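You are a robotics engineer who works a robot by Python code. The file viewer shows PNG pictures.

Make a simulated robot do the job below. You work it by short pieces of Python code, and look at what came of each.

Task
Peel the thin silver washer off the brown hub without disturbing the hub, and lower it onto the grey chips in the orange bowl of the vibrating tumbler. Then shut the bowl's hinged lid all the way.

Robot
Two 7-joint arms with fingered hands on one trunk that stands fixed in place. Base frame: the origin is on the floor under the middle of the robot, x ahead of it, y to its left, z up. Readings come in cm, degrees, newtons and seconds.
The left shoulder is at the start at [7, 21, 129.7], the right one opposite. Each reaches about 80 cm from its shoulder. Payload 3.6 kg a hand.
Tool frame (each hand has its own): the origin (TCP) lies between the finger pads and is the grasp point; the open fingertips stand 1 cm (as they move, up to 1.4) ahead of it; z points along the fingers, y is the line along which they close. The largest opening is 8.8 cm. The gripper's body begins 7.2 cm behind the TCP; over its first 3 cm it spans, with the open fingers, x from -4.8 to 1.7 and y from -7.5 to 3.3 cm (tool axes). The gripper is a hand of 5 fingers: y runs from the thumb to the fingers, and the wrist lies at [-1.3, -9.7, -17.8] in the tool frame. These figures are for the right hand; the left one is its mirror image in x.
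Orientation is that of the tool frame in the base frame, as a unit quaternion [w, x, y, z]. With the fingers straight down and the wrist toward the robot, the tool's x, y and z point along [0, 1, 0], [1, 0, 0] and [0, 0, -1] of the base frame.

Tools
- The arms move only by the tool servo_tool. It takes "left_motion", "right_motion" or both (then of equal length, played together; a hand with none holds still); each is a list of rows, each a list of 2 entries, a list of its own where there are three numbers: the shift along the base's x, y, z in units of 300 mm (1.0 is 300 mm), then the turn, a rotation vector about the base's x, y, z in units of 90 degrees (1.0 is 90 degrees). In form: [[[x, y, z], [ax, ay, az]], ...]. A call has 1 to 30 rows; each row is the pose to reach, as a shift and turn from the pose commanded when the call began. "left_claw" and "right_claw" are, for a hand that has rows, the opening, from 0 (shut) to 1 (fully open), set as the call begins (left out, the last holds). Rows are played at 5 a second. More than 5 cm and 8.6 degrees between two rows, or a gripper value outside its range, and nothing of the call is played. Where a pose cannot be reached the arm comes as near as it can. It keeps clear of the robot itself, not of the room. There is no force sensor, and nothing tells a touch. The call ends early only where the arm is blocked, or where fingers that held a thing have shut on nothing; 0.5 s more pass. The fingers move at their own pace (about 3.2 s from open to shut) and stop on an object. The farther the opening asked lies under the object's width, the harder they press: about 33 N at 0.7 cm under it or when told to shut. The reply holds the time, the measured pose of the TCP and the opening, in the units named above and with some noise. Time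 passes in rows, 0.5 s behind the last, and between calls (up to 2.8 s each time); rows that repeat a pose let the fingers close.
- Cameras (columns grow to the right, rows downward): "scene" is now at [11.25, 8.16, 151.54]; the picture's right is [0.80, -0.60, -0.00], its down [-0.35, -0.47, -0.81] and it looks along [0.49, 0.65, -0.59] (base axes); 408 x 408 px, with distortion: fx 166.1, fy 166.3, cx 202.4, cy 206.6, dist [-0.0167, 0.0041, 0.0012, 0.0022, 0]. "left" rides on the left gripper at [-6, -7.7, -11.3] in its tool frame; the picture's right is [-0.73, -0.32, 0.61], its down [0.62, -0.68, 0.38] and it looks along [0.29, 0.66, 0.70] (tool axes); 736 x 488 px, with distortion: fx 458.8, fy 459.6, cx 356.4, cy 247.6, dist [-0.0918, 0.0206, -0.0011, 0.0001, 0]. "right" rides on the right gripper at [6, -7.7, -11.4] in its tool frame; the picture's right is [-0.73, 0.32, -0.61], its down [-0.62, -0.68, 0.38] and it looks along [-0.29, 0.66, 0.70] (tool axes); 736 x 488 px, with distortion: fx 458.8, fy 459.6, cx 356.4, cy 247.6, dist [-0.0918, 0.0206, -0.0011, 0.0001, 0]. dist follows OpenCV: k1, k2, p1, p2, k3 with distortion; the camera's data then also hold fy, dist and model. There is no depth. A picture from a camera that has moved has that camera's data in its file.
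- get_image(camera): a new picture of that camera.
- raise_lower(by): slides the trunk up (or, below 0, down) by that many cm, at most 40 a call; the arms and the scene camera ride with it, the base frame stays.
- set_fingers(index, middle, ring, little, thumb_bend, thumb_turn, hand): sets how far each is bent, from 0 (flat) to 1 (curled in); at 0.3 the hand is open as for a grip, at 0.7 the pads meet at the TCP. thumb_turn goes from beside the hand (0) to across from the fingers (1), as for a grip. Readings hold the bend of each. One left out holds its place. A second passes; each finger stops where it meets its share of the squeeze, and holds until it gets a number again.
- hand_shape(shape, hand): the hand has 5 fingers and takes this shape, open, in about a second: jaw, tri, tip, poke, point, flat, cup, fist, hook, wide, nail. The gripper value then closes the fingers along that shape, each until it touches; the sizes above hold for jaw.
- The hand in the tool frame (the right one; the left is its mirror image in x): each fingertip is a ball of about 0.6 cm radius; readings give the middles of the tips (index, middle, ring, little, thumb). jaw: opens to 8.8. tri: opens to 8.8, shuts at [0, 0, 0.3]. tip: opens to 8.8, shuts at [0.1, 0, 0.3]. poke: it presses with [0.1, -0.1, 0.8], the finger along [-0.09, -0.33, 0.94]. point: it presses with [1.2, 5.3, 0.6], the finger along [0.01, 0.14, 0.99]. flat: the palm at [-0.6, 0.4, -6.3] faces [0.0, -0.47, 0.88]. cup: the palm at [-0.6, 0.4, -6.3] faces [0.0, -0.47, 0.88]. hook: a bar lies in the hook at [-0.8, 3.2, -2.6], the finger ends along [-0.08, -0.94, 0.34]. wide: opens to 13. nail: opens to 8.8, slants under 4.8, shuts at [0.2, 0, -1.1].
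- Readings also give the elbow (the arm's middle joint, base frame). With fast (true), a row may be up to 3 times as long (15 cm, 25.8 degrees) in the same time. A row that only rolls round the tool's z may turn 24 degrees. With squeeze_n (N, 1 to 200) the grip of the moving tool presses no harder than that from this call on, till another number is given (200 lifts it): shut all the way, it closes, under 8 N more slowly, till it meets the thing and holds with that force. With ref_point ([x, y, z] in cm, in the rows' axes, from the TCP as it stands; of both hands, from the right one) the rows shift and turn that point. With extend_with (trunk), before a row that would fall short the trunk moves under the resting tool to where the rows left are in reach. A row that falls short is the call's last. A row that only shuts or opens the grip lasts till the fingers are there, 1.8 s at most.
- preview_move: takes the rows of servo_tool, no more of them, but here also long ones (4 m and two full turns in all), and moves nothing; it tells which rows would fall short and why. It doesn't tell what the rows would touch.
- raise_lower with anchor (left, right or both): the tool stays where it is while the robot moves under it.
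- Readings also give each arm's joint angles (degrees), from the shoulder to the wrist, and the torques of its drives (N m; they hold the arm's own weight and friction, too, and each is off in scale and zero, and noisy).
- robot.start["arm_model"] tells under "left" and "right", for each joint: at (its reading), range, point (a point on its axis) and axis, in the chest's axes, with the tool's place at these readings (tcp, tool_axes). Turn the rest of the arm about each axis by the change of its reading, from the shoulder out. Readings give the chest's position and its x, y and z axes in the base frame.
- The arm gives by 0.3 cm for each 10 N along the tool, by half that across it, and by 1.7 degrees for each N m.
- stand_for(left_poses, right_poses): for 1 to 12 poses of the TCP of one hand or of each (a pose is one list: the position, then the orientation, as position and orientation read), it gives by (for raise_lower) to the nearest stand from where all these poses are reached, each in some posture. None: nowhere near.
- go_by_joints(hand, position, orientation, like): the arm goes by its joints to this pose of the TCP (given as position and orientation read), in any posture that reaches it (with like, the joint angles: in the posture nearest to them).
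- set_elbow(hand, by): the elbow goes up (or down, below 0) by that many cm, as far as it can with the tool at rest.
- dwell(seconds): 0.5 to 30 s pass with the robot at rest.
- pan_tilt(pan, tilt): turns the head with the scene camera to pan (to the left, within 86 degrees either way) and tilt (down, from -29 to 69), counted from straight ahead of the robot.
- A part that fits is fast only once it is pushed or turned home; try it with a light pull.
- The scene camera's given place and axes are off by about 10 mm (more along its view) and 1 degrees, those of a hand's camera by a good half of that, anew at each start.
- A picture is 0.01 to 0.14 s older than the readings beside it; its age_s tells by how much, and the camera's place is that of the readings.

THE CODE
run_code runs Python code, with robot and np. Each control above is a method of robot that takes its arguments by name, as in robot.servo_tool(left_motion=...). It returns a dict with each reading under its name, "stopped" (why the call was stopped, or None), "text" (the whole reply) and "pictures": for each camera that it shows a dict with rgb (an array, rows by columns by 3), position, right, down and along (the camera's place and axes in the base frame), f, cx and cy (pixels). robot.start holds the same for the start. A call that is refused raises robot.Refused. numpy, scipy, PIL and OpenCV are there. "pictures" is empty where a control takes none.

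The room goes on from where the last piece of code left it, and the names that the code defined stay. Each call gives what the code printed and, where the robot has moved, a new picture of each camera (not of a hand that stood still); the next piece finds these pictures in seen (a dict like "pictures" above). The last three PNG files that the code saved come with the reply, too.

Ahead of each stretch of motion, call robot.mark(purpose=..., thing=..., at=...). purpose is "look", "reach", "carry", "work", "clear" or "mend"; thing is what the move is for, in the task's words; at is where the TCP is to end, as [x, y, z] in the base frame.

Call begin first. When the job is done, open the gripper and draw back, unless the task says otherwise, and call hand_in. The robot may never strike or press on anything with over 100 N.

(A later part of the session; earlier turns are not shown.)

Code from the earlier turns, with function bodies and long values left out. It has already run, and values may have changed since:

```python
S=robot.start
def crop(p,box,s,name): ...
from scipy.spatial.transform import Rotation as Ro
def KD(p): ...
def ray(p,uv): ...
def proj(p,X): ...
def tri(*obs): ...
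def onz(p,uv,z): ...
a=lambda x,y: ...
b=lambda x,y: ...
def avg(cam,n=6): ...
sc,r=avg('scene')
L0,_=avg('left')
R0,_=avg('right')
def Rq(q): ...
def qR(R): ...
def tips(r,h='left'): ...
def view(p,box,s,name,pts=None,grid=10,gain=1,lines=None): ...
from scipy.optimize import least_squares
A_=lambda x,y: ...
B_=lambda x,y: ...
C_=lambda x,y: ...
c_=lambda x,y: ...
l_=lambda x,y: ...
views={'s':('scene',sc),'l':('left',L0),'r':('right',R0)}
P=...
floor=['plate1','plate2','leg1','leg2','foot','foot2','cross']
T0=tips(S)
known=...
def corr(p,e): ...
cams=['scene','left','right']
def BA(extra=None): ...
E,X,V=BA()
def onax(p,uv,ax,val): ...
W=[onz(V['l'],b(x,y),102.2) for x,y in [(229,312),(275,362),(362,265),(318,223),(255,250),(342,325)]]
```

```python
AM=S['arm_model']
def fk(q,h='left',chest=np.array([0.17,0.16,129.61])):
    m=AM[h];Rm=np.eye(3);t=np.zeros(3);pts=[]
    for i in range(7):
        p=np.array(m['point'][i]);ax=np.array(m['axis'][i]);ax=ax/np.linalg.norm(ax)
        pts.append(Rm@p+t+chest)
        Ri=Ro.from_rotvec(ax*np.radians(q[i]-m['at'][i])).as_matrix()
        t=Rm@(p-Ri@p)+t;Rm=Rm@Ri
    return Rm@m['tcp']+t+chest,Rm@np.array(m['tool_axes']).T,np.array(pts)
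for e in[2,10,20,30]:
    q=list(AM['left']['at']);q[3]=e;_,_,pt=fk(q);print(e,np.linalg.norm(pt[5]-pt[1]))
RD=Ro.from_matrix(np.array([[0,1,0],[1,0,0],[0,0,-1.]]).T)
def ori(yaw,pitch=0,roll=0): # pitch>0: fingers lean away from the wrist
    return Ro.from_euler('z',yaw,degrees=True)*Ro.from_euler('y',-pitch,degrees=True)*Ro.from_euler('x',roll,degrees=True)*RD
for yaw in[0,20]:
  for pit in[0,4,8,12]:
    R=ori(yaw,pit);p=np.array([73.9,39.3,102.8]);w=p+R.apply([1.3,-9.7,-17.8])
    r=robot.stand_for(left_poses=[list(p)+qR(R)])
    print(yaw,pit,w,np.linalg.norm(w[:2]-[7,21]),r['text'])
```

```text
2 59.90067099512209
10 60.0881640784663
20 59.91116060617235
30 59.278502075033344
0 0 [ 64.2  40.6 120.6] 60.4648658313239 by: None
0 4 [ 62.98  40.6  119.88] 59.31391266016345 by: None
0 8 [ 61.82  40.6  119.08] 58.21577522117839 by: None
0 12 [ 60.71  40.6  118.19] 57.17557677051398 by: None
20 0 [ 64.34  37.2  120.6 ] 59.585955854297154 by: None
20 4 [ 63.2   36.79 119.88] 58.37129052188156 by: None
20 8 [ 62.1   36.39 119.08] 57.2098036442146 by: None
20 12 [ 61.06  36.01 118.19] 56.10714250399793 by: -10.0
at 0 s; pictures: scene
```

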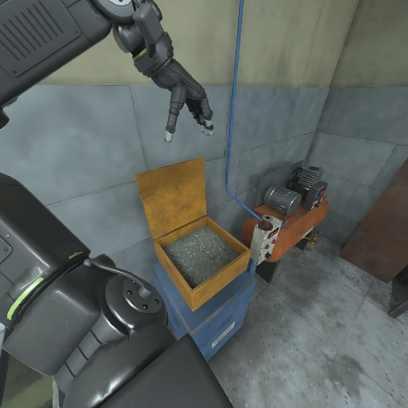

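```python
cur={'p':np.array(S['left_position'],float),'R':Rq(S['left_orientation'])}
def rows_of(poses,c=None):
    c=c or cur
    return [[((np.array(p)-c['p'])/30).tolist(),((R*c['R'].inv()).as_rotvec()/(np.pi/2)).tolist()] for p,R in poses]
for yaw,pit in[(22,0),(22,3),(22,6),(22,9),(22,12)]:
    r=robot.preview_move(left_motion=rows_of([((60,39,125),ori(yaw,pit)),((73.9,39.3,112.5),ori(yaw,pit))]))
    print(yaw,pit,r['text'])
```

```text
22 0 left hand would fall short: row 2 (row 2: joint 1, 2 at its end (1 is at the shoulder); short by 4.3 cm and 0.0 degrees; another posture of the arm reaches the last pose; with extend_with the robot looks for a place from which the rows are in reach)
left fingertips at the last pose, as now bent (base frame): [[78.6, 40.4, 112.4], [78.2, 41.8, 112.3], [77.7, 43.1, 112.6], [77.0, 44.2, 114.2], [69.2, 37.2, 112.5]]
22 3 left hand would fall short: row 2 (row 2: joint 1, 2 at its end (1 is at the shoulder); short by 3.4 cm and 0.0 degrees; another posture of the arm reaches the last pose; with extend_with the robot looks for a place from which the rows are in reach)
left fingertips at the last pose, as now bent (base frame): [[78.6, 40.4, 112.7], [78.2, 41.8, 112.6], [77.7, 43.1, 112.9], [76.9, 44.2, 114.5], [69.3, 37.2, 112.2]]
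22 6 left hand would fall short: row 2 (row 2: joint 1, 2 at its end (1 is at the shoulder); short by 2.7 cm and 0.0 degrees; another posture of the arm reaches the last pose; with extend_with the robot looks for a place from which the rows are in reach)
left fingertips at the last pose, as now bent (base frame): [[78.6, 40.4, 112.9], [78.2, 41.8, 112.8], [77.6, 43.1, 113.1], [76.8, 44.1, 114.7], [69.3, 37.2, 112.0]]
22 9 left hand would fall short: row 2 (row 2: joint 1, 2 at its end (1 is at the shoulder); short by 2.1 cm and 0.0 degrees; another posture of the arm reaches the last pose; with extend_with the robot looks for a place from which the rows are in reach)
left fingertips at the last pose, as now bent (base frame): [[78.6, 40.4, 113.2], [78.2, 41.8, 113.1], [77.6, 43.1, 113.4], [76.7, 44.1, 115.0], [69.3, 37.2, 111.7]]
22 12 left hand would fall short: row 2 (row 2: joint 1, 2 at its end (1 is at the shoulder); short by 1.5 cm and 0.0 degrees; another posture of the arm reaches the last pose; with extend_with the robot looks for a place from which the rows are in reach)
left fingertips at the last pose, as now bent (base frame): [[78.5, 40.4, 113.4], [78.1, 41.8, 113.4], [77.6, 43.0, 113.7], [76.6, 44.0, 115.2], [69.4, 37.3, 111.4]]
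at 0 s; pictures: scene
```

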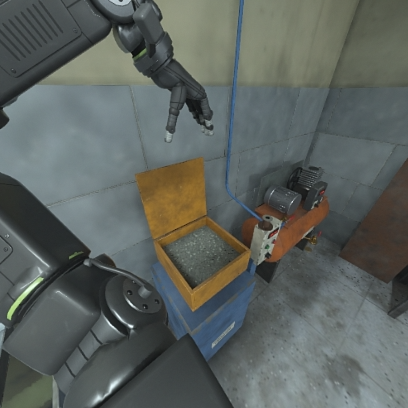

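```python
rng=np.array(AM['left']['range'])
def ik(p,R,q0,cz=120.6,wreg=.002,qref=None,margin=1):
    ch=np.array([0.17,0.16,cz]);qref=np.array(q0 if qref is None else qref,float)
    def f(q):
        t,M,_=fk(q,chest=ch)
        return np.r_[t+[.17,.29,-.1]-p,np.degrees((Ro.from_matrix(M)*R.inv()).as_rotvec())*.5,(q-qref)*wreg]
    o=least_squares(f,np.clip(q0,rng[:,0]+margin+.1,rng[:,1]-margin-.1),bounds=(rng[:,0]+margin,rng[:,1]-margin))
    return o.x,np.linalg.norm(o.fun[:6]),fk(o.x,chest=ch)[2][3]
rs=np.random.RandomState(0)
for name,p,R in[('washer',[73.9,39.3,102.8],ori(22,4)),('pre',[66,37.5,114],ori(22,4)),('bowl',[46,54,84],ori(35,0))]:
    print(name)
    for k in range(10):
        q,e,el=ik(np.array(p),R,rs.uniform(rng[:,0],rng[:,1]),qref=rng.mean(1))
        if e<.3:print(q.round(0),round(e,2),el)
print('wall foot',onz(V['l'],l_(610,600),0),onz(V['l'],l_(710,528),0))
for uv in [(228,100),(236,50)]:print(ray(V['s'],uv))
```

```text
washer
[ 69.  19.  -7.  40.   6. -69.  12.] 0.0 [ 35.29  30.42 113.  ]
[ 69.  19.  -7.  40.   6. -69.  12.] 0.0 [ 35.29  30.42 113.  ]
[ 93.  -4. 100.  40.  93.  46. 161.] 0.0 [ 37.76  21.61 121.58]
[ 93.  -4. 100.  40.  93.  46. 161.] 0.0 [ 37.76  21.61 121.58]
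[  91.   34.  -96.   40. -108.   52. -144.] 0.0 [ 33.89  36.   121.  ]
[ 69.  19.  -7.  40.   6. -69.  12.] 0.0 [ 35.29  30.42 113.  ]
[ 69.  19.  -7.  40.   6. -69.  12.] 0.0 [ 35.29  30.42 113.  ]
[ 69.  19.  -7.  40.   6. -69.  12.] 0.0 [ 35.29  30.42 113.  ]
[  91.   34.  -96.   40. -108.   52. -144.] 0.0 [ 33.89  36.   121.  ]
pre
[105. -21.  94.  74. 100.  60. 143.] 0.0 [ 35.7   12.73 128.08]
[ 89.  50. -69.  74.  55. -80.  43.] 0.0 [ 28.9   42.64 121.51]
[  97.   51.  -82.   74. -118.   75. -134.] 0.0 [ 28.29  43.04 123.8 ]
[105. -21.  94.  74. 100.  60. 143.] 0.0 [ 35.7   12.73 128.07]
[105. -21.  94.  74. 100.  60. 143.] 0.0 [ 35.7   12.73 128.08]
[ 89.  50. -69.  74.  55. -80.  43.] 0.0 [ 28.9   42.64 121.51]
[-48. 140.  35.  74.  95. -48.  52.] 0.0 [ 26.75  39.49 135.38]
[ 89.  50. -69.  74.  55. -80.  43.] 0.0 [ 28.9   42.64 121.51]
bowl
[  23.   82.  -50.   93. -139.   43. -110.] 0.0 [ 11.22  51.07 115.32]
[ -2.  42.  16.  93.  26. -68.  27.] 0.0 [ 8.95 42.26 98.41]
[ -2.  42.  16.  93.  26. -68.  27.] 0.0 [ 8.95 42.26 98.41]
[ -58.  114.    5.   93. -147.   25.  -70.] 0.0 [ 19.19  48.97 124.99]
[ 98.  11. 136.  93. 139.  39.  73.] 0.0 [ 36.67  28.88 122.96]
[  23.   82.  -50.   93. -139.   43. -110.] 0.0 [ 11.22  51.07 115.32]
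[ -2.  42.  16.  93.  26. -68.  27.] 0.0 [ 8.95 42.26 98.41]
wall foot [115.58 105.51   0.  ] [115.44  87.59   0.  ]
(array([ 10.09,   7.41, 153.15]), array([ 0.7 ,  0.71, -0.03]))
(array([ 10.09,   7.41, 153.15]), array([0.71, 0.69, 0.15]))
at 0 s; pictures: none, as the robot has not moved
```

```python
for via in[(40,38,120),(45,38,115),(50,36,118)]:
    r=robot.preview_move(left_motion=rows_of([(via,ori(15,4)),((64,37,114),ori(22,4)),((73.9,39.3,112.5),ori(22,2))]))
    print(via,r['text'].split('\n')[0])
q0=np.array(AM['left']['at'])
for ref in ([70,55,-75,80,70,-60,40],[80,60,-90,80,80,-55,45],[60,50,-60,80,60,-65,35]):
    q1,e,el=ik(np.array([63,36.5,115.]),ori(22,2),ref,cz=129.61);print(q1,e,el)
    for s in np.linspace(0,1,6):
        t,M,pt=fk(q0+(q1-q0)*s);print('   ',t,M[:,2],pt[3])
```

```text
(40, 38, 120) left hand would fall short: row 3 (row 3: joint 1, 2 at its end (1 is at the shoulder); short by 3.2 cm and 1.0 degrees; another posture of the arm reaches the last pose; with extend_with the robot looks for a place from which the rows are in reach)
(45, 38, 115) left hand would fall short: row 3 (row 3: joint 1, 2 at its end (1 is at the shoulder); short by 3.2 cm and 1.0 degrees; another posture of the arm reaches the last pose; with extend_with the robot looks for a place from which the rows are in reach)
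(50, 36, 118) left hand would fall short: row 3 (row 3: joint 1, 2 at its end (1 is at the shoulder); short by 3.3 cm and 1.0 degrees; another posture of the arm reaches the last pose; with extend_with the robot looks for a place from which the rows are in reach)
[ 82.35  56.25 -73.81  86.35  54.7  -74.89  52.66] 0.0004067798416554994 [ 26.26  44.98 127.95]
    [ 30.07  37.97 145.97] [ 0.  0. -1.] [ -4.31  42.76 148.37]
    [ 33.98  46.86 139.78] [ 0.06 -0.18 -0.98] [ -1.66  48.17 141.41]
    [ 40.1   50.71 131.08] [ 0.06 -0.28 -0.96] [  3.62  51.19 134.98]
    [ 47.71  49.28 122.78] [ 0.01 -0.29 -0.96] [ 10.81  51.59 130.2 ]
    [ 55.59  43.86 117.08] [-0.02 -0.19 -0.98] [ 18.77  49.42 127.8 ]
    [ 62.83  36.21 115.1 ] [ 0.03  0.01 -1.  ] [ 26.26  44.98 127.95]
[ 93.38  57.12 -89.85  86.35  60.13 -69.49  56.28] 0.000462989661311205 [ 26.02  45.21 130.86]
    [ 30.07  37.97 145.97] [ 0.  0. -1.] [ -4.31  42.76 148.37]
    [ 33.85  47.16 139.28] [ 0.07 -0.22 -0.97] [ -2.1   48.21 141.  ]
    [ 40.2   50.55 130.  ] [ 0.07 -0.35 -0.94] [  3.21  51.22 134.51]
    [ 48.07  48.3  121.59] [ 0.02 -0.36 -0.93] [ 10.64  51.61 130.28]
    [ 55.86  42.65 116.3 ] [-0.02 -0.24 -0.97] [ 18.76  49.48 129.06]
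    [ 62.83  36.21 115.1 ] [ 0.03  0.01 -1.  ] [ 26.02  45.21 130.86]
[ 72.46  53.75 -58.78  86.35  48.97 -80.    48.55] 0.00040080714761258046 [ 26.63  44.3  125.09]
    [ 30.07  37.97 145.97] [ 0.  0. -1.] [ -4.31  42.76 148.37]
    [ 34.19  46.55 140.18] [ 0.05 -0.14 -0.99] [ -1.15  48.22 141.65]
    [ 40.26  50.66 131.95] [ 0.05 -0.22 -0.97] [  4.28  51.23 135.14]
    [ 47.72  49.77 123.78] [ 0.01 -0.23 -0.97] [ 11.37  51.52 129.82]
    [ 55.56  44.57 117.74] [-0.01 -0.15 -0.99] [ 19.18  49.12 126.38]
    [ 62.83  36.21 115.1 ] [ 0.03  0.01 -1.  ] [ 26.63  44.3  125.09]
at 0 s; pictures: scene
```

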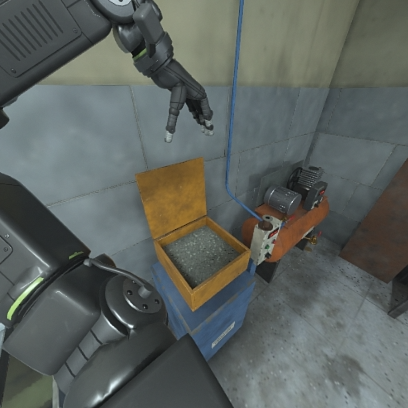

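```python
def upd(r,setcur=False):
    global last
    last=r
    if setcur: cur['p']=np.array(r['left_position'],float);cur['R']=Rq(r['left_orientation'])
    print('stopped:',r['stopped']);print('\n'.join(l for l in r['text'].split('\n') if not l.startswith('right_')))
p1=[65,37,119.];R1=ori(22,3)
robot.mark(purpose='reach',thing='thin silver washer',at=p1)
r=robot.go_by_joints(hand='left',position=p1,orientation=qR(R1),like=[95,53,-85,80,58,-72,52])
upd(r,True)
L1,_=avg('left');s1,_=avg('scene')
print(proj(corr(L1,E['left']),X['washer']))
```

```text
stopped: None
time: 3.3
left_position: [64.96, 37.01, 119.12]
left_orientation: [0.014, 0.558, 0.829, 0.022]
left_opening: 8.76
left_shape: jaw
left_bend: [0.3, 0.3, 0.3, 0.3, 0.3, 0.97]
left_fingertips: [[-0.55, 4.92, 0.17], [0.94, 4.96, 0.29], [2.29, 4.99, -0.02], [3.63, 4.87, -1.64], [0.01, -4.99, 0.12]]
left_joint angles: [93.6, 54.2, -83.8, 80.6, 60.0, -72.7, 50.9]
left_joint torques: [12.41, -0.03, 7.45, 1.12, -0.13, 0.31, 0.17]
left_elbow: [27.0, 44.21, 131.7]
trunk travel left (down, up): [-83.3, 10.7]
chest position: [0.42, 0.05, 130.07]
chest axes: [[1.0, 0.0, -0.003], [0.0, 1.0, -0.0013], [0.003, 0.0013, 1.0]]
head pan, tilt: [53.0, 35.8]
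[[481.78 292.43]]
at 3 s; pictures: scene, left
```

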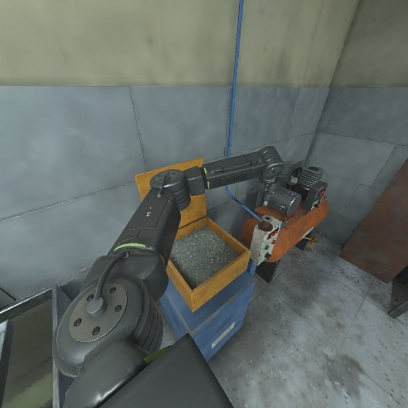

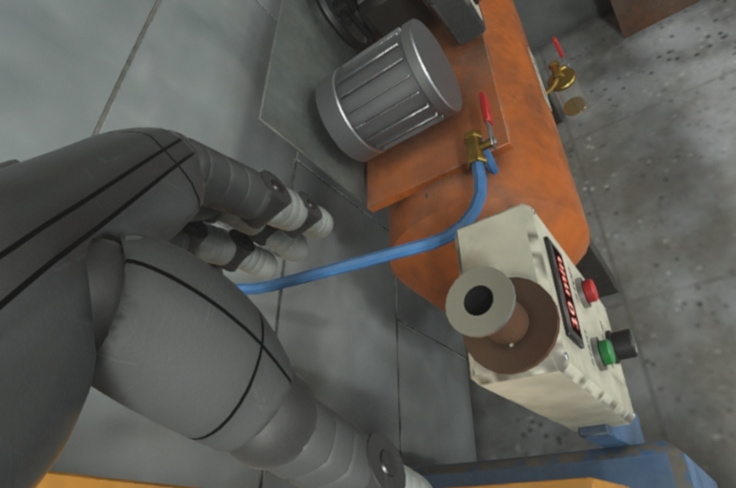

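```python
r1=last
robot.mark(purpose='reach',thing='thin silver washer',at=[65,37,110])
r=robot.raise_lower(by=-9)
r=robot.hand_shape(shape='tri',hand='left')
upd(r,True);r2=r
L2,_=avg('left');s2,_=avg('scene')
view(L1,(420,20,660,440),2.5,'a.png',grid=20,gain=1.2)
view(L2,(340,20,660,440),2.5,'b.png',grid=20,gain=1.2)
view(s2,(235,170,305,240),14,'c.png',proj(corr(s2,E['scene']),tips(r)),gain=1.3)
```

```text
stopped: None
time: 6.0
left_position: [64.93, 37.0, 110.05]
left_orientation: [0.016, 0.558, 0.83, 0.023]
left_opening: 8.65
left_shape: tri
left_bend: [0.31, 0.3, 0.93, 0.93, 0.3, 0.97]
left_fingertips: [[-0.71, 4.83, 0.19], [0.72, 5.01, 0.3], [2.14, -0.62, -4.38], [3.14, -0.72, -4.69], [0.01, -4.99, 0.12]]
left_joint angles: [94.9, 54.0, -85.1, 80.2, 60.8, -72.6, 50.8]
left_joint torques: [12.04, -0.36, 7.15, 0.91, -0.19, 0.38, 0.2]
left_elbow: [27.1, 44.07, 122.77]
trunk travel left (down, up): [-74.3, 19.7]
chest position: [0.39, 0.13, 120.74]
chest axes: [[1.0, 0.0, -0.0031], [0.0, 1.0, -0.0012], [0.0031, 0.0012, 1.0]]
head pan, tilt: [53.0, 35.8]
at 6 s; pictures: scene, right, left, a.png, b.png, c.png
```

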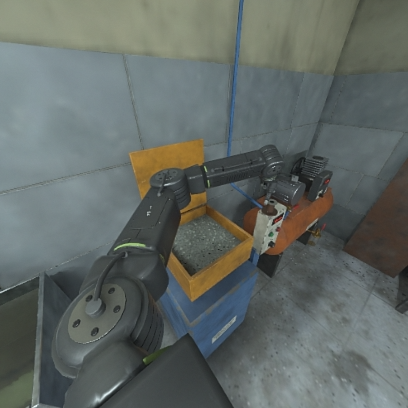

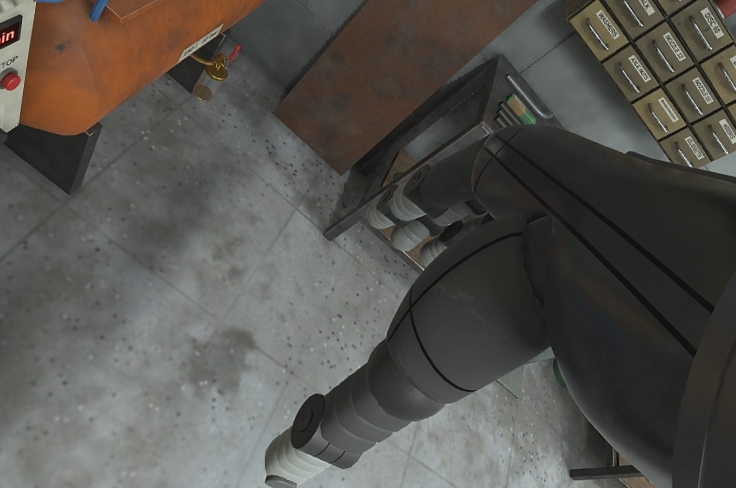

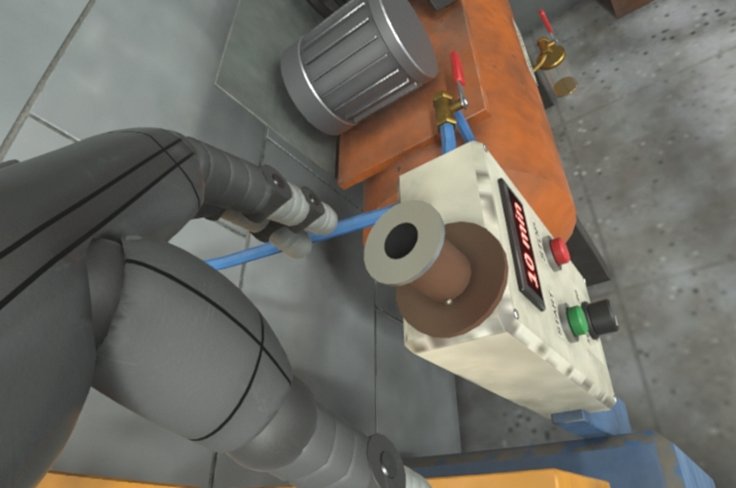

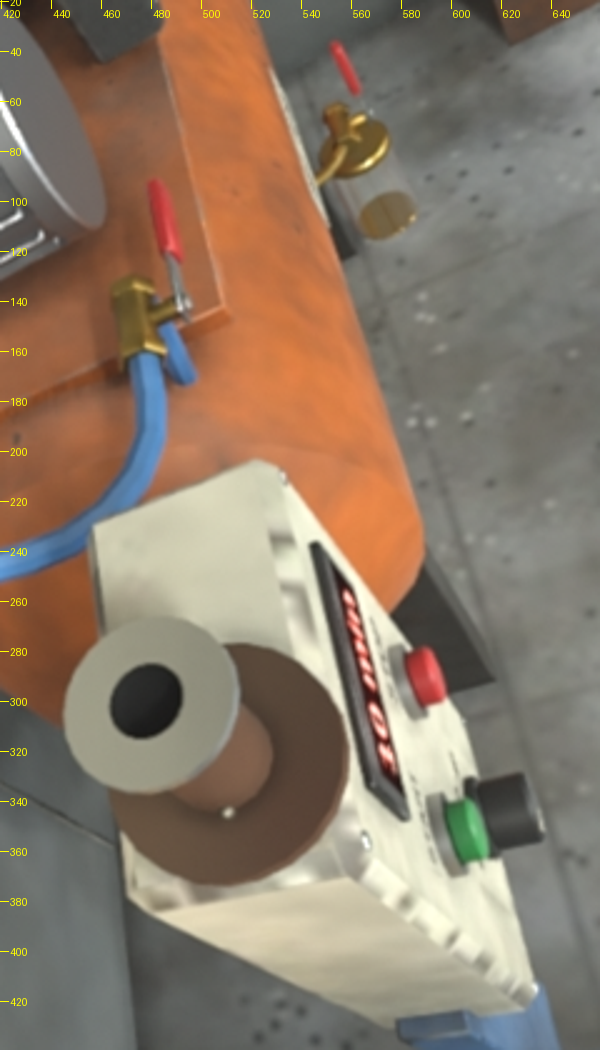

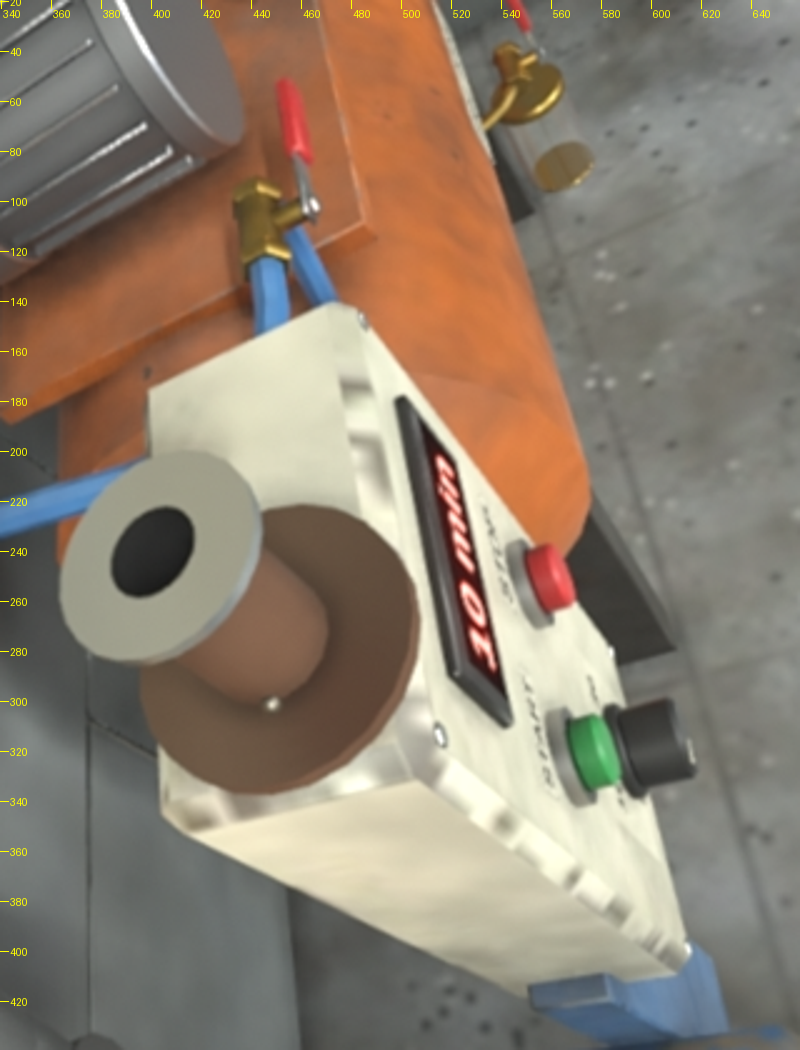

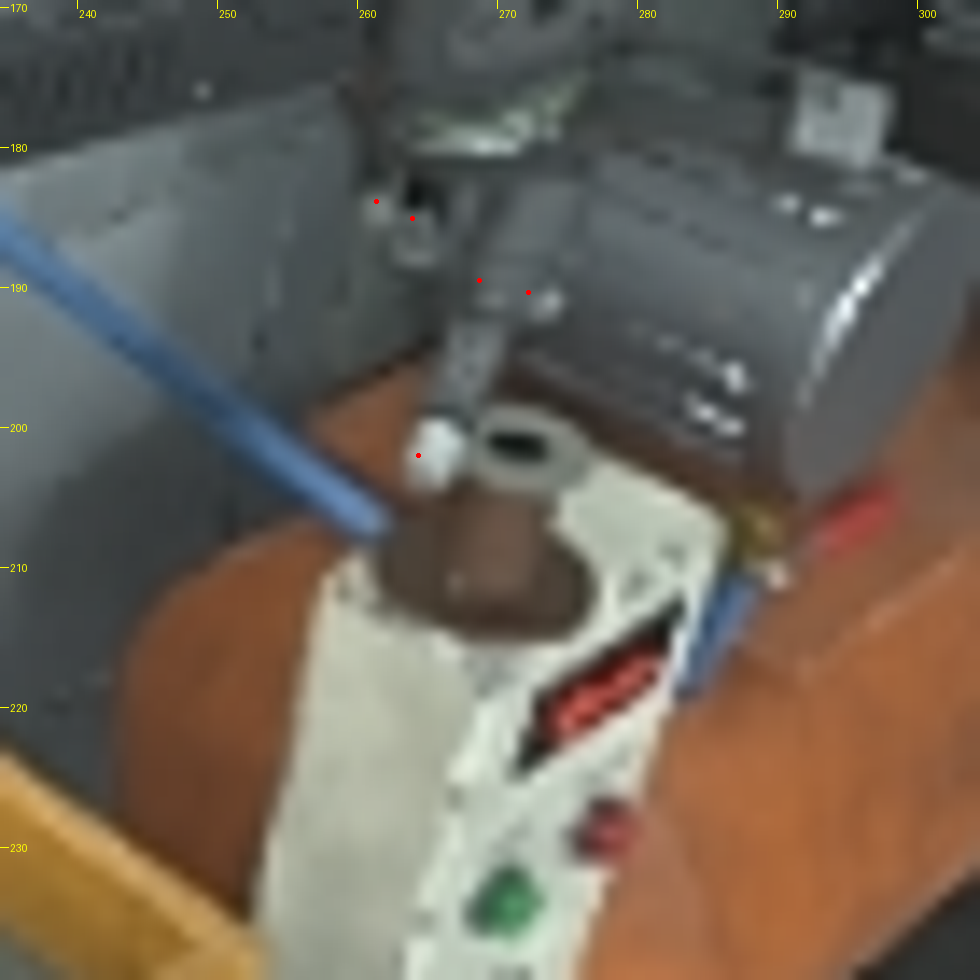

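```python
from scipy import ndimage as ndi
def darkc(p,uv,rad=25,th=75):
    g=np.asarray(p['rgb'],float).mean(2);lab,_=ndi.label(g<th);m=lab==lab[int(uv[1]),int(uv[0])]
    ys,xs=np.nonzero(m);return (xs.mean(),ys.mean()),m.sum()
print(darkc(L0,(428,187),th=60),darkc(L1,(478,300),th=95),darkc(L2,(401,240),th=95))
views.update(l1=('left',L1),l2=('left',L2),s2=('scene',s2))
a1=lambda x,y:(420+x/2.5-.5,20+y/2.5-.5)
a2=lambda x,y:(340+x/2.5-.5,20+y/2.5-.5)
cs=lambda x,y:(235+x/14-.5,170+y/14-.5)
P['washer'].update(l=darkc(L0,(428,187),th=60)[0],l1=darkc(L1,(478,300),th=95)[0],l2=darkc(L2,(401,240),th=95)[0],s2=cs(518,445))
P['drip'].update(l1=a1(388,215),l2=a2(564,167))
P['h1'].update(l1=a1(156,183),l2=a2(285,82),s2=cs(897,493))
P['h2'].update(l1=a1(336,45))
P['plate1'].update(l1=a1(509,45))
P['foot'].update(l1=a1(496,680),l2=a2(677,649))
P['foot2'].update(l1=a1(359,253),l2=a2(536,214))
P['red'].update(l1=a1(436,675),l2=a2(562,574))
P['cross'].pop('s');P.pop('boxc')
P['dot']=dict(l=(400+571/12-.5,160+573/12-.5),l1=a1(228,812),l2=a2(272,704),s2=cs(456,582))
T2=tips(r2)
known+=[('s2',T2[4],cs(434,468),.7),('s2',T2[0],cs(546,302),.7)]
E,X,V=BA()
print(tri(*[(views[v][1],P['washer'][v]) for v in['l','l1','l2']]))
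def fitcircle(p,pts,z):
    F=np.array([onz(p,uv,z) for uv in pts])
    return least_squares(lambda c:np.linalg.norm(F[:,:2]-c[:2],axis=1)-c[2],np.r_[F[:,:2].mean(0),2]).x
zW=X['washer'][2]
print(fitcircle(V['l2'],[a2(*t) for t in[(60,590),(120,661),(200,625),(258,525),(190,450),(100,492)]],zW))
print('neck',fitcircle(V['l2'],[a2(*t) for t in[(328,630),(310,675),(250,701),(215,688),(318,598)]],X['dot'][2]-.1))
```

```text
((np.float64(428.2967032967033), np.float64(187.2087912087912)), np.int64(91)) ((np.float64(478.3034482758621), np.float64(300.04275862068965)), np.int64(725)) ((np.float64(400.59871244635195), np.float64(240.39484978540773)), np.int64(932))
cost 24.96590187092692 {'scene': array([-0.64, -0.94, -1.26,  1.05,  0.02,  0.64]), 'left': array([ 0.18,  0.21,  1.42, -0.17,  0.03, -0.26]), 'right': array([-0.4 ,  0.14, -0.41, -0.24, -0.13, -0.33])}
plate1 [204.4   12.98   0.09] [1.06 0.61 0.51] {'s': [0.3, 0.4], 'l': [0.2, 1.0], 'r': [0.1, -0.1], 'l1': [-0.6, -0.2]}
plate2 [204.35 -28.67  -0.04] [1.22 0.69 0.5 ] {'s': [-0.2, -0.1], 'l': [0.2, -0.4], 'r': [0.2, 0.2]}
leg1 [169.   -35.25  -0.04] [1.05 0.62 0.5 ] {'s': [-0.1, -0.2], 'l': [1.2, 0.0], 'r': [0.2, -0.5]}
leg2 [168.93 -39.3   -0.05] [1.05 0.65 0.5 ] {'s': [-0.4, -0.1], 'l': [0.3, -0.7], 'r': [0.5, 0.2]}
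foot [114.46  41.09   0.01] [0.46 0.38 0.49] {'s': [0.1, 0.2], 'r': [0.1, -0.6], 'l1': [-0.1, 0.2], 'l2': [0.1, 0.1]}
foot2 [180.06  40.88   0.04] [0.83 0.51 0.5 ] {'s': [0.1, 0.2], 'r': [0.0, 0.5], 'l1': [-1.0, 0.4], 'l2': [0.1, -0.6]}
cross [170.24 -19.69  -0.02] [1.   0.66 0.5 ] {'l': [-0.4, -0.5], 'r': [-0.4, 0.5]}
drip [168.53  34.77  16.39] [2.22 0.5  2.09] {'s': [0.6, 0.0], 'l': [0.4, -0.1], 'r': [-0.3, 0.2], 'l1': [-0.7, 0.3], 'l2': [-0.0, -0.2]}
h1 [118.14  42.99  80.02] [0.84 0.39 0.65] {'s': [0.2, -0.4], 'l': [-0.1, 0.0], 'r': [-0.0, -0.2], 'l1': [-0.2, 0.3], 'l2': [0.6, -0.2], 's2': [-0.2, 0.1]}
h2 [163.51  31.81  46.78] [2.06 0.48 1.59] {'s': [0.5, 0.1], 'l': [0.1, -0.2], 'r': [-0.3, -0.2], 'l1': [-0.2, 0.3]}
red [79.11 34.92 85.74] [0.34 0.25 0.55] {'s': [0.2, 0.3], 'l': [0.2, -0.3], 'r': [-0.2, 0.2], 'l1': [-0.3, 0.4], 'l2': [-0.1, -0.4]}
washer [ 72.98  39.42 102.85] [0.24 0.24 0.29] {'s': [0.0, -0.2], 'l': [-0.2, 0.7], 'l1': [0.1, 0.9], 'l2': [0.1, -1.0], 's2': [-0.2, 0.1]}
bFR [61.8  37.79 90.14] [0.67 0.33 1.04] {'s': [0.4, -1.5], 'l': [0.8, -1.2]}
bBR [61.72 72.35 90.15] [0.66 0.85 1.05] {'s': [-0.2, -1.1], 'l': [1.1, 1.0]}
bFL [26.7  37.32 90.15] [0.29 0.36 1.04] {'s': [-1.0, 0.5], 'l': [-1.5, -0.1]}
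bBL [26.6  72.03 90.16] [0.35 0.97 1.04] {'s': [0.2, 0.2]}
dot [71.27 39.38 98.23] [0.23 0.24 0.33] {'l': [-0.1, 0.5], 'l1': [0.2, 0.9], 'l2': [-0.0, -1.0], 's2': [-0.1, 0.0]}
s [ 0.1 -0.4]
s [0.1 0.9]
s [0.1 0.3]
l [ 1.  -1.4]
l [-0.5  1.4]
l [-0.8  3.8]
s2 [ 0.  -0.4]
s2 [-0.2 -0.5]
(array([ 72.54,  38.82, 103.9 ]), [0.05, 0.03, 0.06])
[72.96 39.44  2.39]
neck [72.94 39.45  1.6 ]
at 6 s; pictures: none, as the robot has not moved
```

```python
from scipy.spatial.transform import Slerp
from scipy.interpolate import PchipInterpolator
def path(wps,step=3.,astep=6.,c=None,n=None,ease=True):
    c=c or cur
    ps=np.array([c['p']]+[w[0] for w in wps],float);Rs=Ro.concatenate([c['R']]+[w[1] for w in wps])
    d=[max(np.linalg.norm(ps[i+1]-ps[i])/step,np.degrees((Rs[i+1]*Rs[i].inv()).magnitude())/astep,1e-3) for i in range(len(wps))]
    s=np.r_[0,np.cumsum(d)];n=n or int(np.ceil(s[-1]*(1.25 if ease else 1)))
    t=np.arange(1,n+1)/n
    if ease:t=.5*t+.5*(3*t**2-2*t**3)
    t=np.clip(t*s[-1],0,s[-1])
    pp=PchipInterpolator(s,ps)(t);RR=Slerp(s,Rs)(t)
    return [(pp[i],RR[i]) for i in range(n)]
def go(poses,**k):
    r=robot.servo_tool(left_motion=rows_of(poses),**k)
    cur['p']=np.array(poses[-1][0],float);cur['R']=poses[-1][1]
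    upd(r,r['stopped'] is not None);return r
def prev(poses): print(robot.preview_move(left_motion=rows_of(poses))['text'])
for pit in[0,2,4]:
    prev(path([((72.8,39.2,106.8),ori(22,pit)),((73,39.4,103.4),ori(22,pit))]))
```

```text
every row is in reach
left fingertips at the last pose, as now bent (base frame): [[77.9, 40.6, 103.1], [77.4, 41.9, 103.0], [71.7, 41.1, 107.8], [71.2, 42.0, 108.1], [68.4, 37.5, 103.3]]
every row is in reach
left fingertips at the last pose, as now bent (base frame): [[77.9, 40.6, 103.3], [77.5, 41.9, 103.2], [71.6, 41.1, 107.7], [71.0, 41.9, 108.0], [68.4, 37.5, 103.1]]
every row is in reach
left fingertips at the last pose, as now bent (base frame): [[77.9, 40.6, 103.5], [77.5, 41.9, 103.4], [71.5, 41.0, 107.7], [70.9, 41.9, 108.0], [68.4, 37.5, 102.9]]
at 6 s; pictures: scene
```

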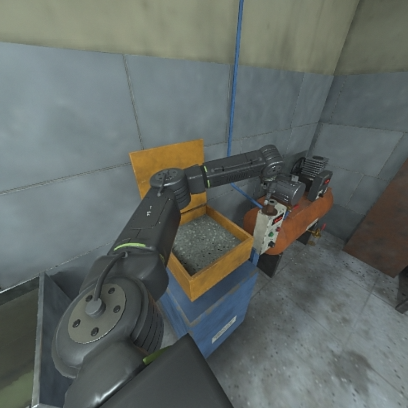

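```python
RG=ori(22,1.5)
robot.mark(purpose='reach',thing='thin silver washer',at=[72.8,39.2,106.8])
r3=go(path([((72.8,39.2,106.8),RG)],step=1.6),left_claw=.74)
L3,_=avg('left');s3,_=avg('scene')
view(L3,(240,160,520,488),3.2,'a.png',np.r_[proj(corr(L3,E['left']),tips(r3)),proj(corr(L3,E['left']),X['washer'])],grid=20,gain=1.2)
view(s3,(245,170,305,230),16,'c.png',proj(corr(s3,E['scene']),tips(r3)),gain=1.3)
```

```text
stopped: None
time: 8.1
left_position: [72.89, 39.08, 106.74]
left_orientation: [0.007, 0.559, 0.829, 0.007]
left_opening: 6.58
left_shape: tri
left_bend: [0.41, 0.4, 0.95, 0.96, 0.39, 0.99]
left_fingertips: [[-0.74, 3.84, 0.32], [0.62, 3.77, 0.33], [2.12, -0.5, -4.7], [3.06, -0.73, -5.23], [0.01, -3.93, 0.31]]
left_joint angles: [91.3, 35.7, -82.4, 41.8, 65.6, -62.6, 31.5]
left_joint torques: [14.09, 1.07, 4.29, 1.65, -0.12, 0.55, 0.28]
left_elbow: [33.6, 36.49, 121.57]
left joints allow a turn about the tool's z of: [30.0, -30.0]
trunk travel left (down, up): [-74.3, 19.7]
chest position: [0.43, 0.17, 120.65]
chest axes: [[1.0, 0.0, -0.0034], [0.0, 1.0, -0.0011], [0.0034, 0.0011, 1.0]]
head pan, tilt: [53.0, 35.8]
at 8 s; pictures: scene, left, a.png, c.png
```

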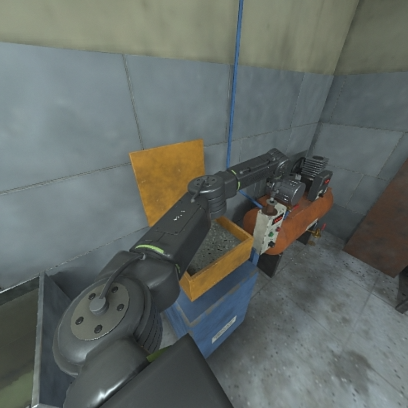

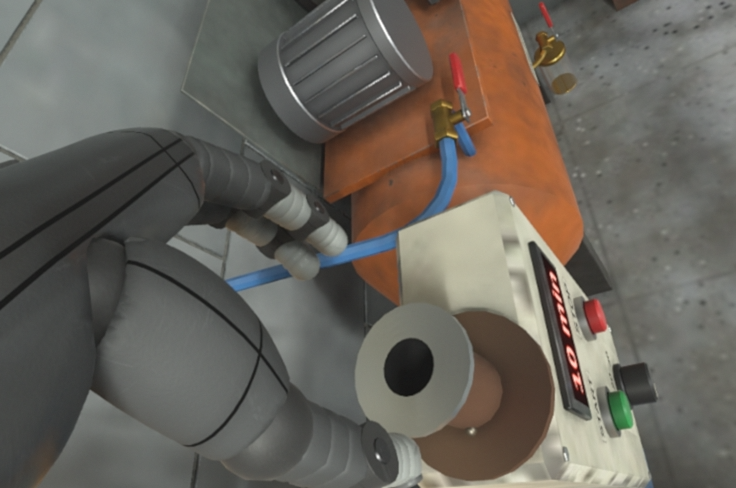

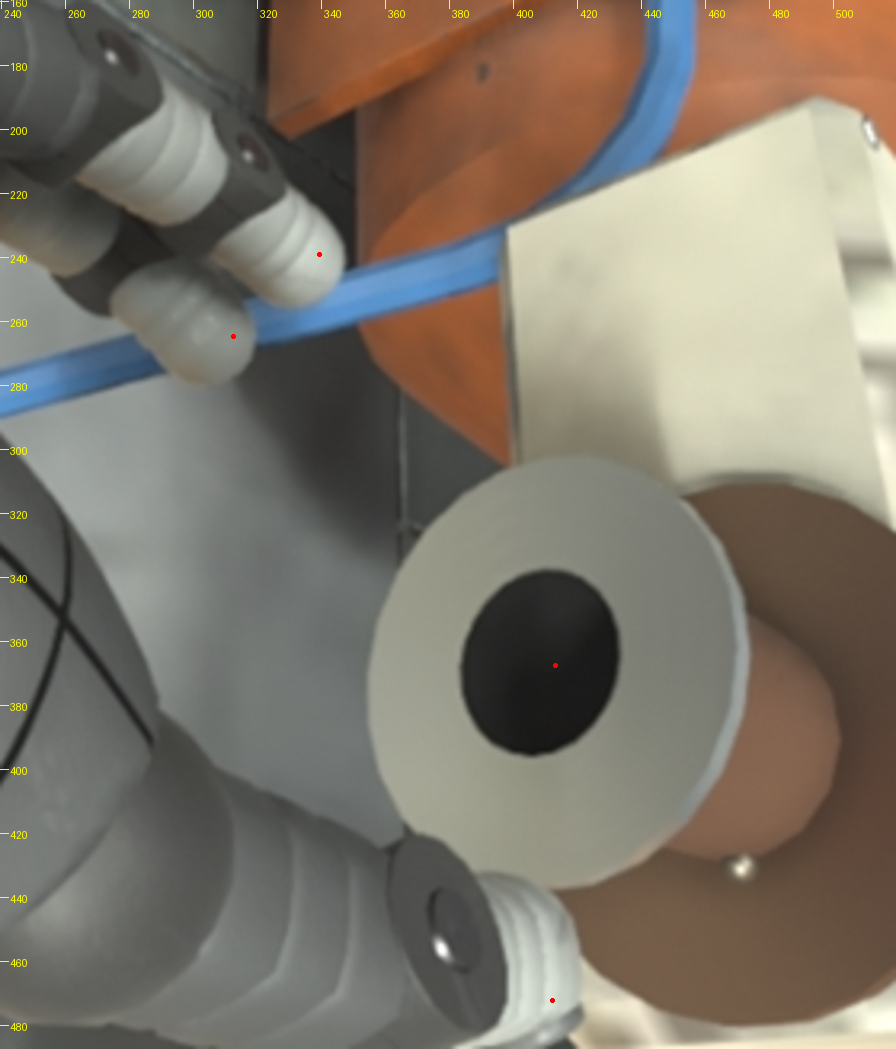

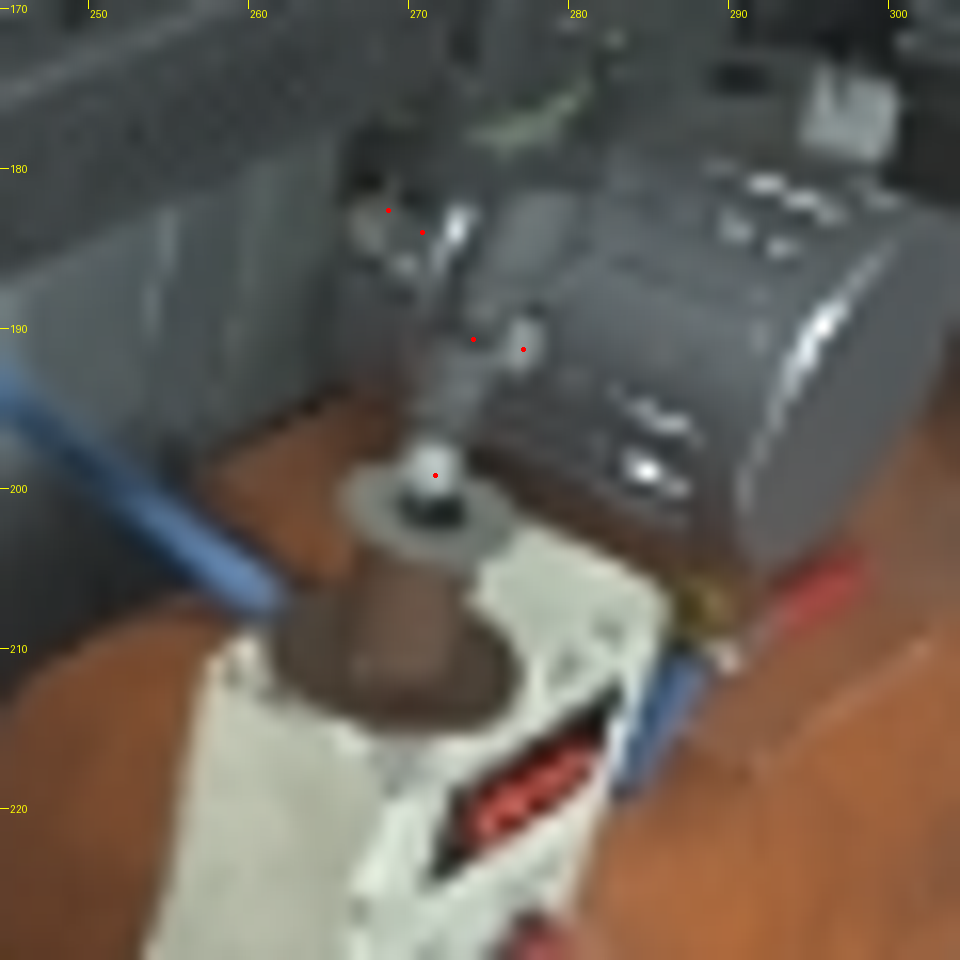

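```python
for p,r in[(L0,S),(L1,r1),(L2,r2),(L3,r3)]:
    R=Rq(r['left_orientation']).inv()
    print(R.apply(p['position']-r['left_position']),R.apply(p['right']).round(4).tolist(),R.apply(p['along']).round(4).tolist())
for i in range(3):
    g=robot.get_image(camera='left');print(g['pictures']['left']['position'],g['pictures']['left']['along'].tolist(),g.keys())
print(tri((L0,P['washer']['l']),(L1,P['washer']['l1']),(L2,P['washer']['l2']),(L3,darkc(L3,(408,366),th=85)[0])))
view(L3,(280,190,360,290),10,'a.png',gain=1.2)
view(L3,(340,400,440,488),10,'b.png',gain=1.2)
view(R0,(240,160,460,488),3.2,'c.png',proj(R0,tips(S,'right')),gain=1.5,grid=20)
```

```text
[ -6.15  -7.6  -11.24] [-0.7237, -0.3224, 0.6103] [0.2916, 0.6587, 0.6937]
[ -6.12  -7.7  -11.14] [-0.7256, -0.3243, 0.6068] [0.2877, 0.6581, 0.6958]
[ -6.13  -7.71 -11.17] [-0.725, -0.3258, 0.607] [0.2894, 0.6556, 0.6974]
[ -5.97  -7.66 -11.39] [-0.7246, -0.3248, 0.6077] [0.2881, 0.6584, 0.6953]
[ 67.81  30.63 118.  ] [0.5158, 0.5165, -0.6835] dict_keys(['stopped', 'text', 'taken', 'pictures'])
[ 67.81  30.63 118.  ] [0.5158, 0.5165, -0.6835] dict_keys(['stopped', 'text', 'taken', 'pictures'])
[ 67.81  30.63 118.  ] [0.5158, 0.5165, -0.6835] dict_keys(['stopped', 'text', 'taken', 'pictures'])
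(array([ 72.49,  38.82, 104.  ]), [0.01, 0.07, 0.09, 0.13])
at 8 s; pictures: a.png, b.png, c.png
```

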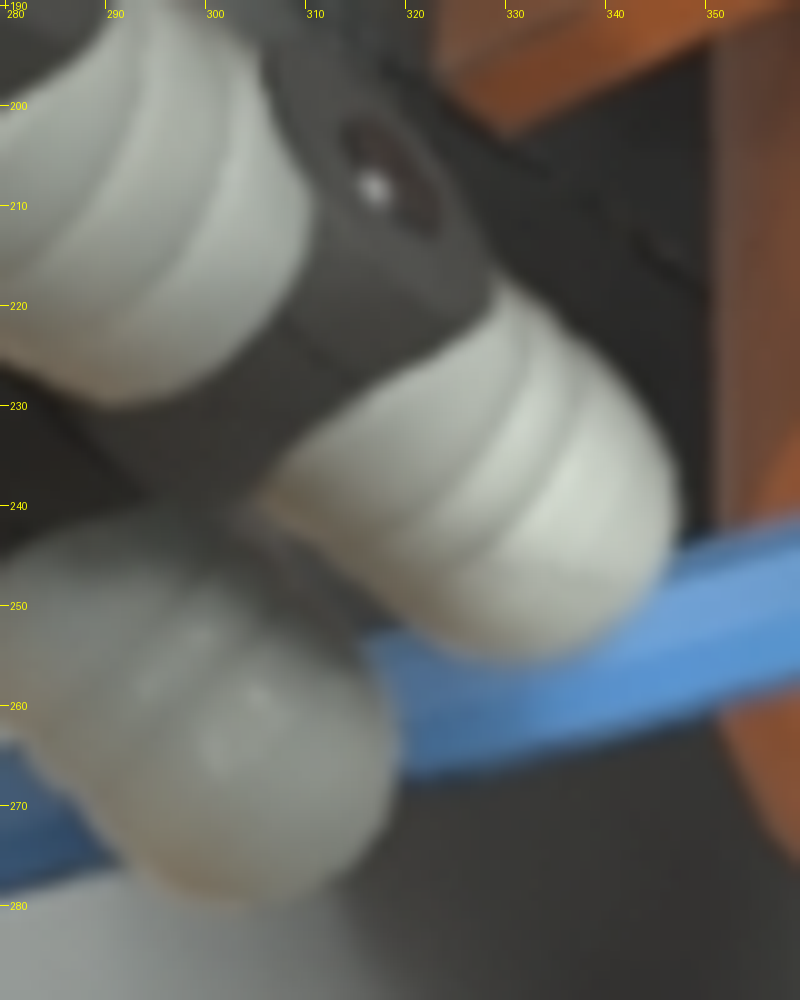

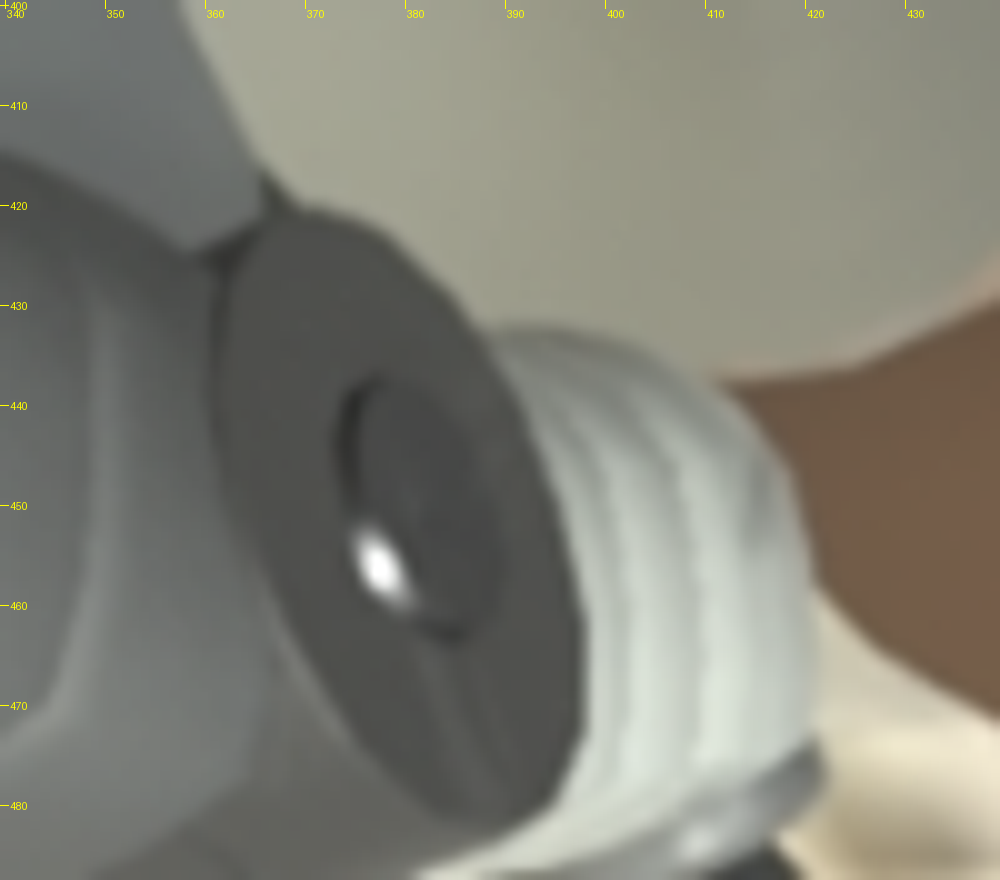

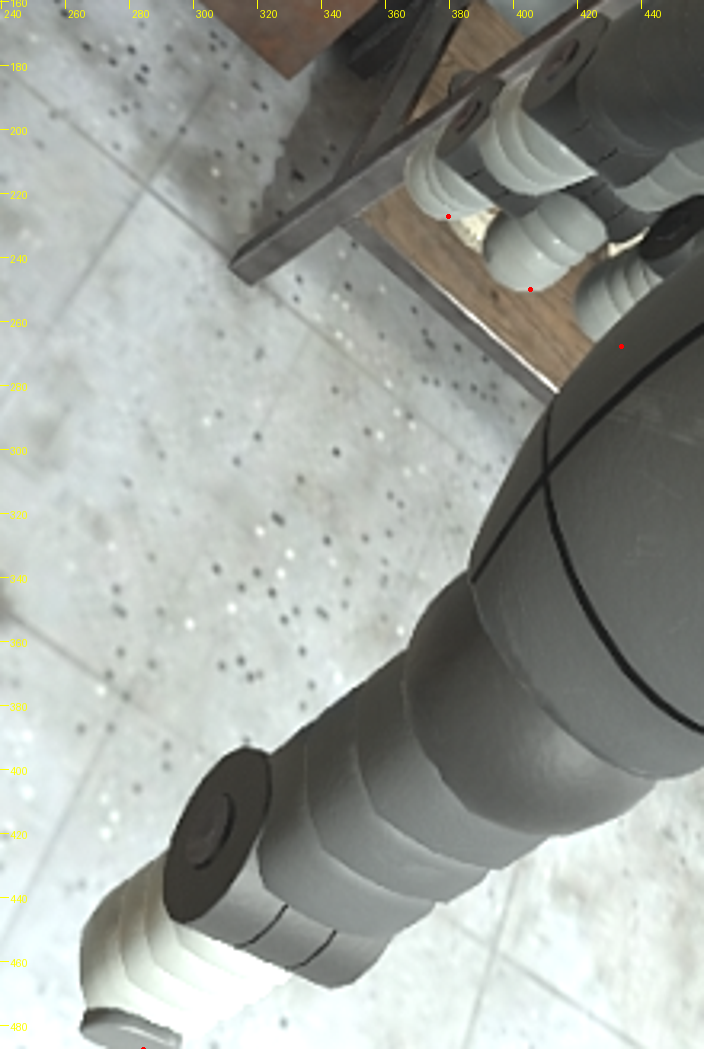

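```python
camT=np.array([-6.05,-7.68,-11.28]);MT=np.array([[-0.725,-0.3247,0.6075],[0,0,0],[0.2888,0.6578,0.6956]]);MT[1]=np.cross(MT[2],MT[0]);MT=Ro.from_matrix(MT.T).as_matrix()
def toolpose(p):
    M=np.stack([p['right'],p['down'],p['along']],1);R=M@MT.T
    return p['position']-R@camT,Ro.from_matrix(R)
def tipsw(p,r):
    t,R=toolpose(p);return R.apply(r['left_fingertips'])+t
views.update(l3=('left',L3),s3=('scene',s3))
a3=lambda x,y:(240+x/3.2-.5,160+y/3.2-.5)
P['washer']['l3']=darkc(L3,(408,366),th=85)[0];P['dot']['l3']=a3(741,868);P['drip']['l3']=(564,83.3);P['h1']['l3']=(453.3,55.5)
T0=tipsw(L0,S);T2=tipsw(L2,r2);T3=tipsw(L3,r3)
known=[('s',T0[4],(168.3,139.3),.8),('s',T0[0],(210.6,131.8),.8),('s',T0[1],(206.5,132),1.2),
 ('l',T0[0],l_(415,220),3),('l',T0[1],l_(341,290),3),('s2',T2[4],cs(434,468),.7),('s2',T2[0],cs(546,302),.7),
 ('l3',T3[0],(332,240.5),1.5),('l3',T3[1],(304,265),1.5),('l3',T3[4],(398.5,466),2.5),('s3',T3[4],(271.5,199),.5),('s3',T3[0],(277.2,191.1),.5)]
E,X,V=BA()
t3,R3=toolpose(L3);print(t3,'washer in tool',R3.inv().apply(X['washer']-t3))
zW=X['washer'][2]
print(fitcircle(V['l3'],[a3(*t) for t in[(367,690),(400,560),(570,455),(680,500),(737,660),(690,800),(570,887)]],zW))
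e1=onz(V['l3'],a3(737,660),zW);print([ (dz,proj(V['l3'],e1-[0,0,dz])[0]) for dz in(0,.1,.2,.3)],a3(750,660))
```

```text
cost 32.194008823854155 {'scene': array([-0.48, -0.84, -1.38,  1.06, -0.04,  0.48]), 'left': array([ 0.37,  0.15,  1.11, -0.16, -0.12, -0.37]), 'right': array([-0.25,  0.32, -0.4 , -0.06, -0.09, -0.39])}
plate1 [205.06  13.11   0.09] [0.99 0.48 0.51] {'s': [0.3, 0.4], 'l': [0.4, 1.1], 'r': [0.1, -0.1], 'l1': [-0.7, -0.2]}
plate2 [205.14 -28.64  -0.04] [1.13 0.55 0.5 ] {'s': [-0.2, -0.1], 'l': [0.3, -0.3], 'r': [0.2, 0.2]}
leg1 [169.65 -35.3   -0.04] [0.97 0.5  0.5 ] {'s': [-0.1, -0.2], 'l': [1.2, 0.1], 'r': [0.2, -0.5]}
leg2 [169.58 -39.36  -0.05] [0.97 0.53 0.5 ] {'s': [-0.4, -0.1], 'l': [0.3, -0.6], 'r': [0.4, 0.1]}
foot [114.7   41.05   0.  ] [0.42 0.31 0.49] {'s': [0.1, 0.2], 'r': [-0.1, -0.5], 'l1': [-0.0, 0.1], 'l2': [0.1, -0.0]}
foot2 [180.53  41.     0.03] [0.77 0.4  0.5 ] {'s': [0.1, 0.2], 'r': [-0.0, 0.5], 'l1': [-1.0, 0.4], 'l2': [0.1, -0.6]}
cross [170.87 -19.71  -0.02] [0.93 0.54 0.5 ] {'l': [-0.4, -0.5], 'r': [-0.4, 0.4]}
drip [169.2   34.87  16.25] [2.1  0.37 1.98] {'s': [0.6, -0.0], 'l': [0.5, -0.1], 'r': [-0.1, 0.1], 'l1': [-0.9, 0.1], 'l2': [-0.3, -0.4], 'l3': [0.3, 0.5]}
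h1 [118.27  42.97  80.14] [0.83 0.3  0.62] {'s': [0.3, -0.4], 'l': [0.1, 0.1], 'r': [0.1, -0.4], 'l1': [-0.7, 0.4], 'l2': [0.1, 0.0], 's2': [-0.1, 0.1], 'l3': [0.9, -0.1]}
h2 [163.76  31.85  46.96] [2.07 0.38 1.59] {'s': [0.5, 0.1], 'l': [0.4, -0.2], 'r': [-0.2, -0.2], 'l1': [-0.4, 0.3]}
red [79.06 34.69 85.92] [0.32 0.16 0.56] {'s': [0.4, 0.4], 'l': [0.9, -0.6], 'r': [-0.2, 0.4], 'l1': [-0.4, 0.5], 'l2': [-0.5, -0.5]}
washer [ 72.93  39.24 102.95] [0.11 0.14 0.2 ] {'s': [0.1, -0.2], 'l': [0.3, 0.6], 'l1': [-1.0, 0.9], 'l2': [-1.2, -1.0], 's2': [-0.1, 0.1], 'l3': [2.0, -0.0]}
bFR [61.87 37.68 90.08] [0.65 0.28 1.06] {'s': [0.3, -1.4], 'l': [0.8, -1.2]}
bBR [61.75 72.32 90.09] [0.7  0.86 1.07] {'s': [-0.3, -1.1], 'l': [1.4, 0.8]}
bFL [26.65 37.12 90.09] [0.22 0.35 1.06] {'s': [-1.3, 0.6], 'l': [-1.6, -0.2]}
bBL [26.54 71.86 90.09] [0.36 0.99 1.06] {'s': [0.1, 0.2]}
dot [71.24 39.21 98.29] [0.1  0.14 0.22] {'l': [0.4, 0.5], 'l1': [-0.9, 0.9], 'l2': [-1.2, -1.0], 's2': [-0.1, 0.1], 'l3': [2.0, -0.0]}
s [ 0.4 -0.6]
s [0.2 0.8]
s [0.2 0.1]
l [-0.9 -1.2]
l [-2.2  1.3]
s2 [-0.2 -0.1]
s2 [-0.4 -0.1]
l3 [-0.4 -0.6]
l3 [1.4 0.1]
l3 [0.3 2.6]
s3 [-0.1 -0.1]
s3 [-0.2  0. ]
[ 72.89  39.16 106.85] washer in tool [ 0.08 -0.01  3.9 ]
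[72.98 39.39  2.45]
[(0, array([469.82, 365.76])), (0.1, array([471.13, 366.41])), (0.2, array([472.43, 367.05])), (0.3, array([473.71, 367.69]))] (473.875, 365.75)
at 8 s; pictures: none, as the robot has not moved
```

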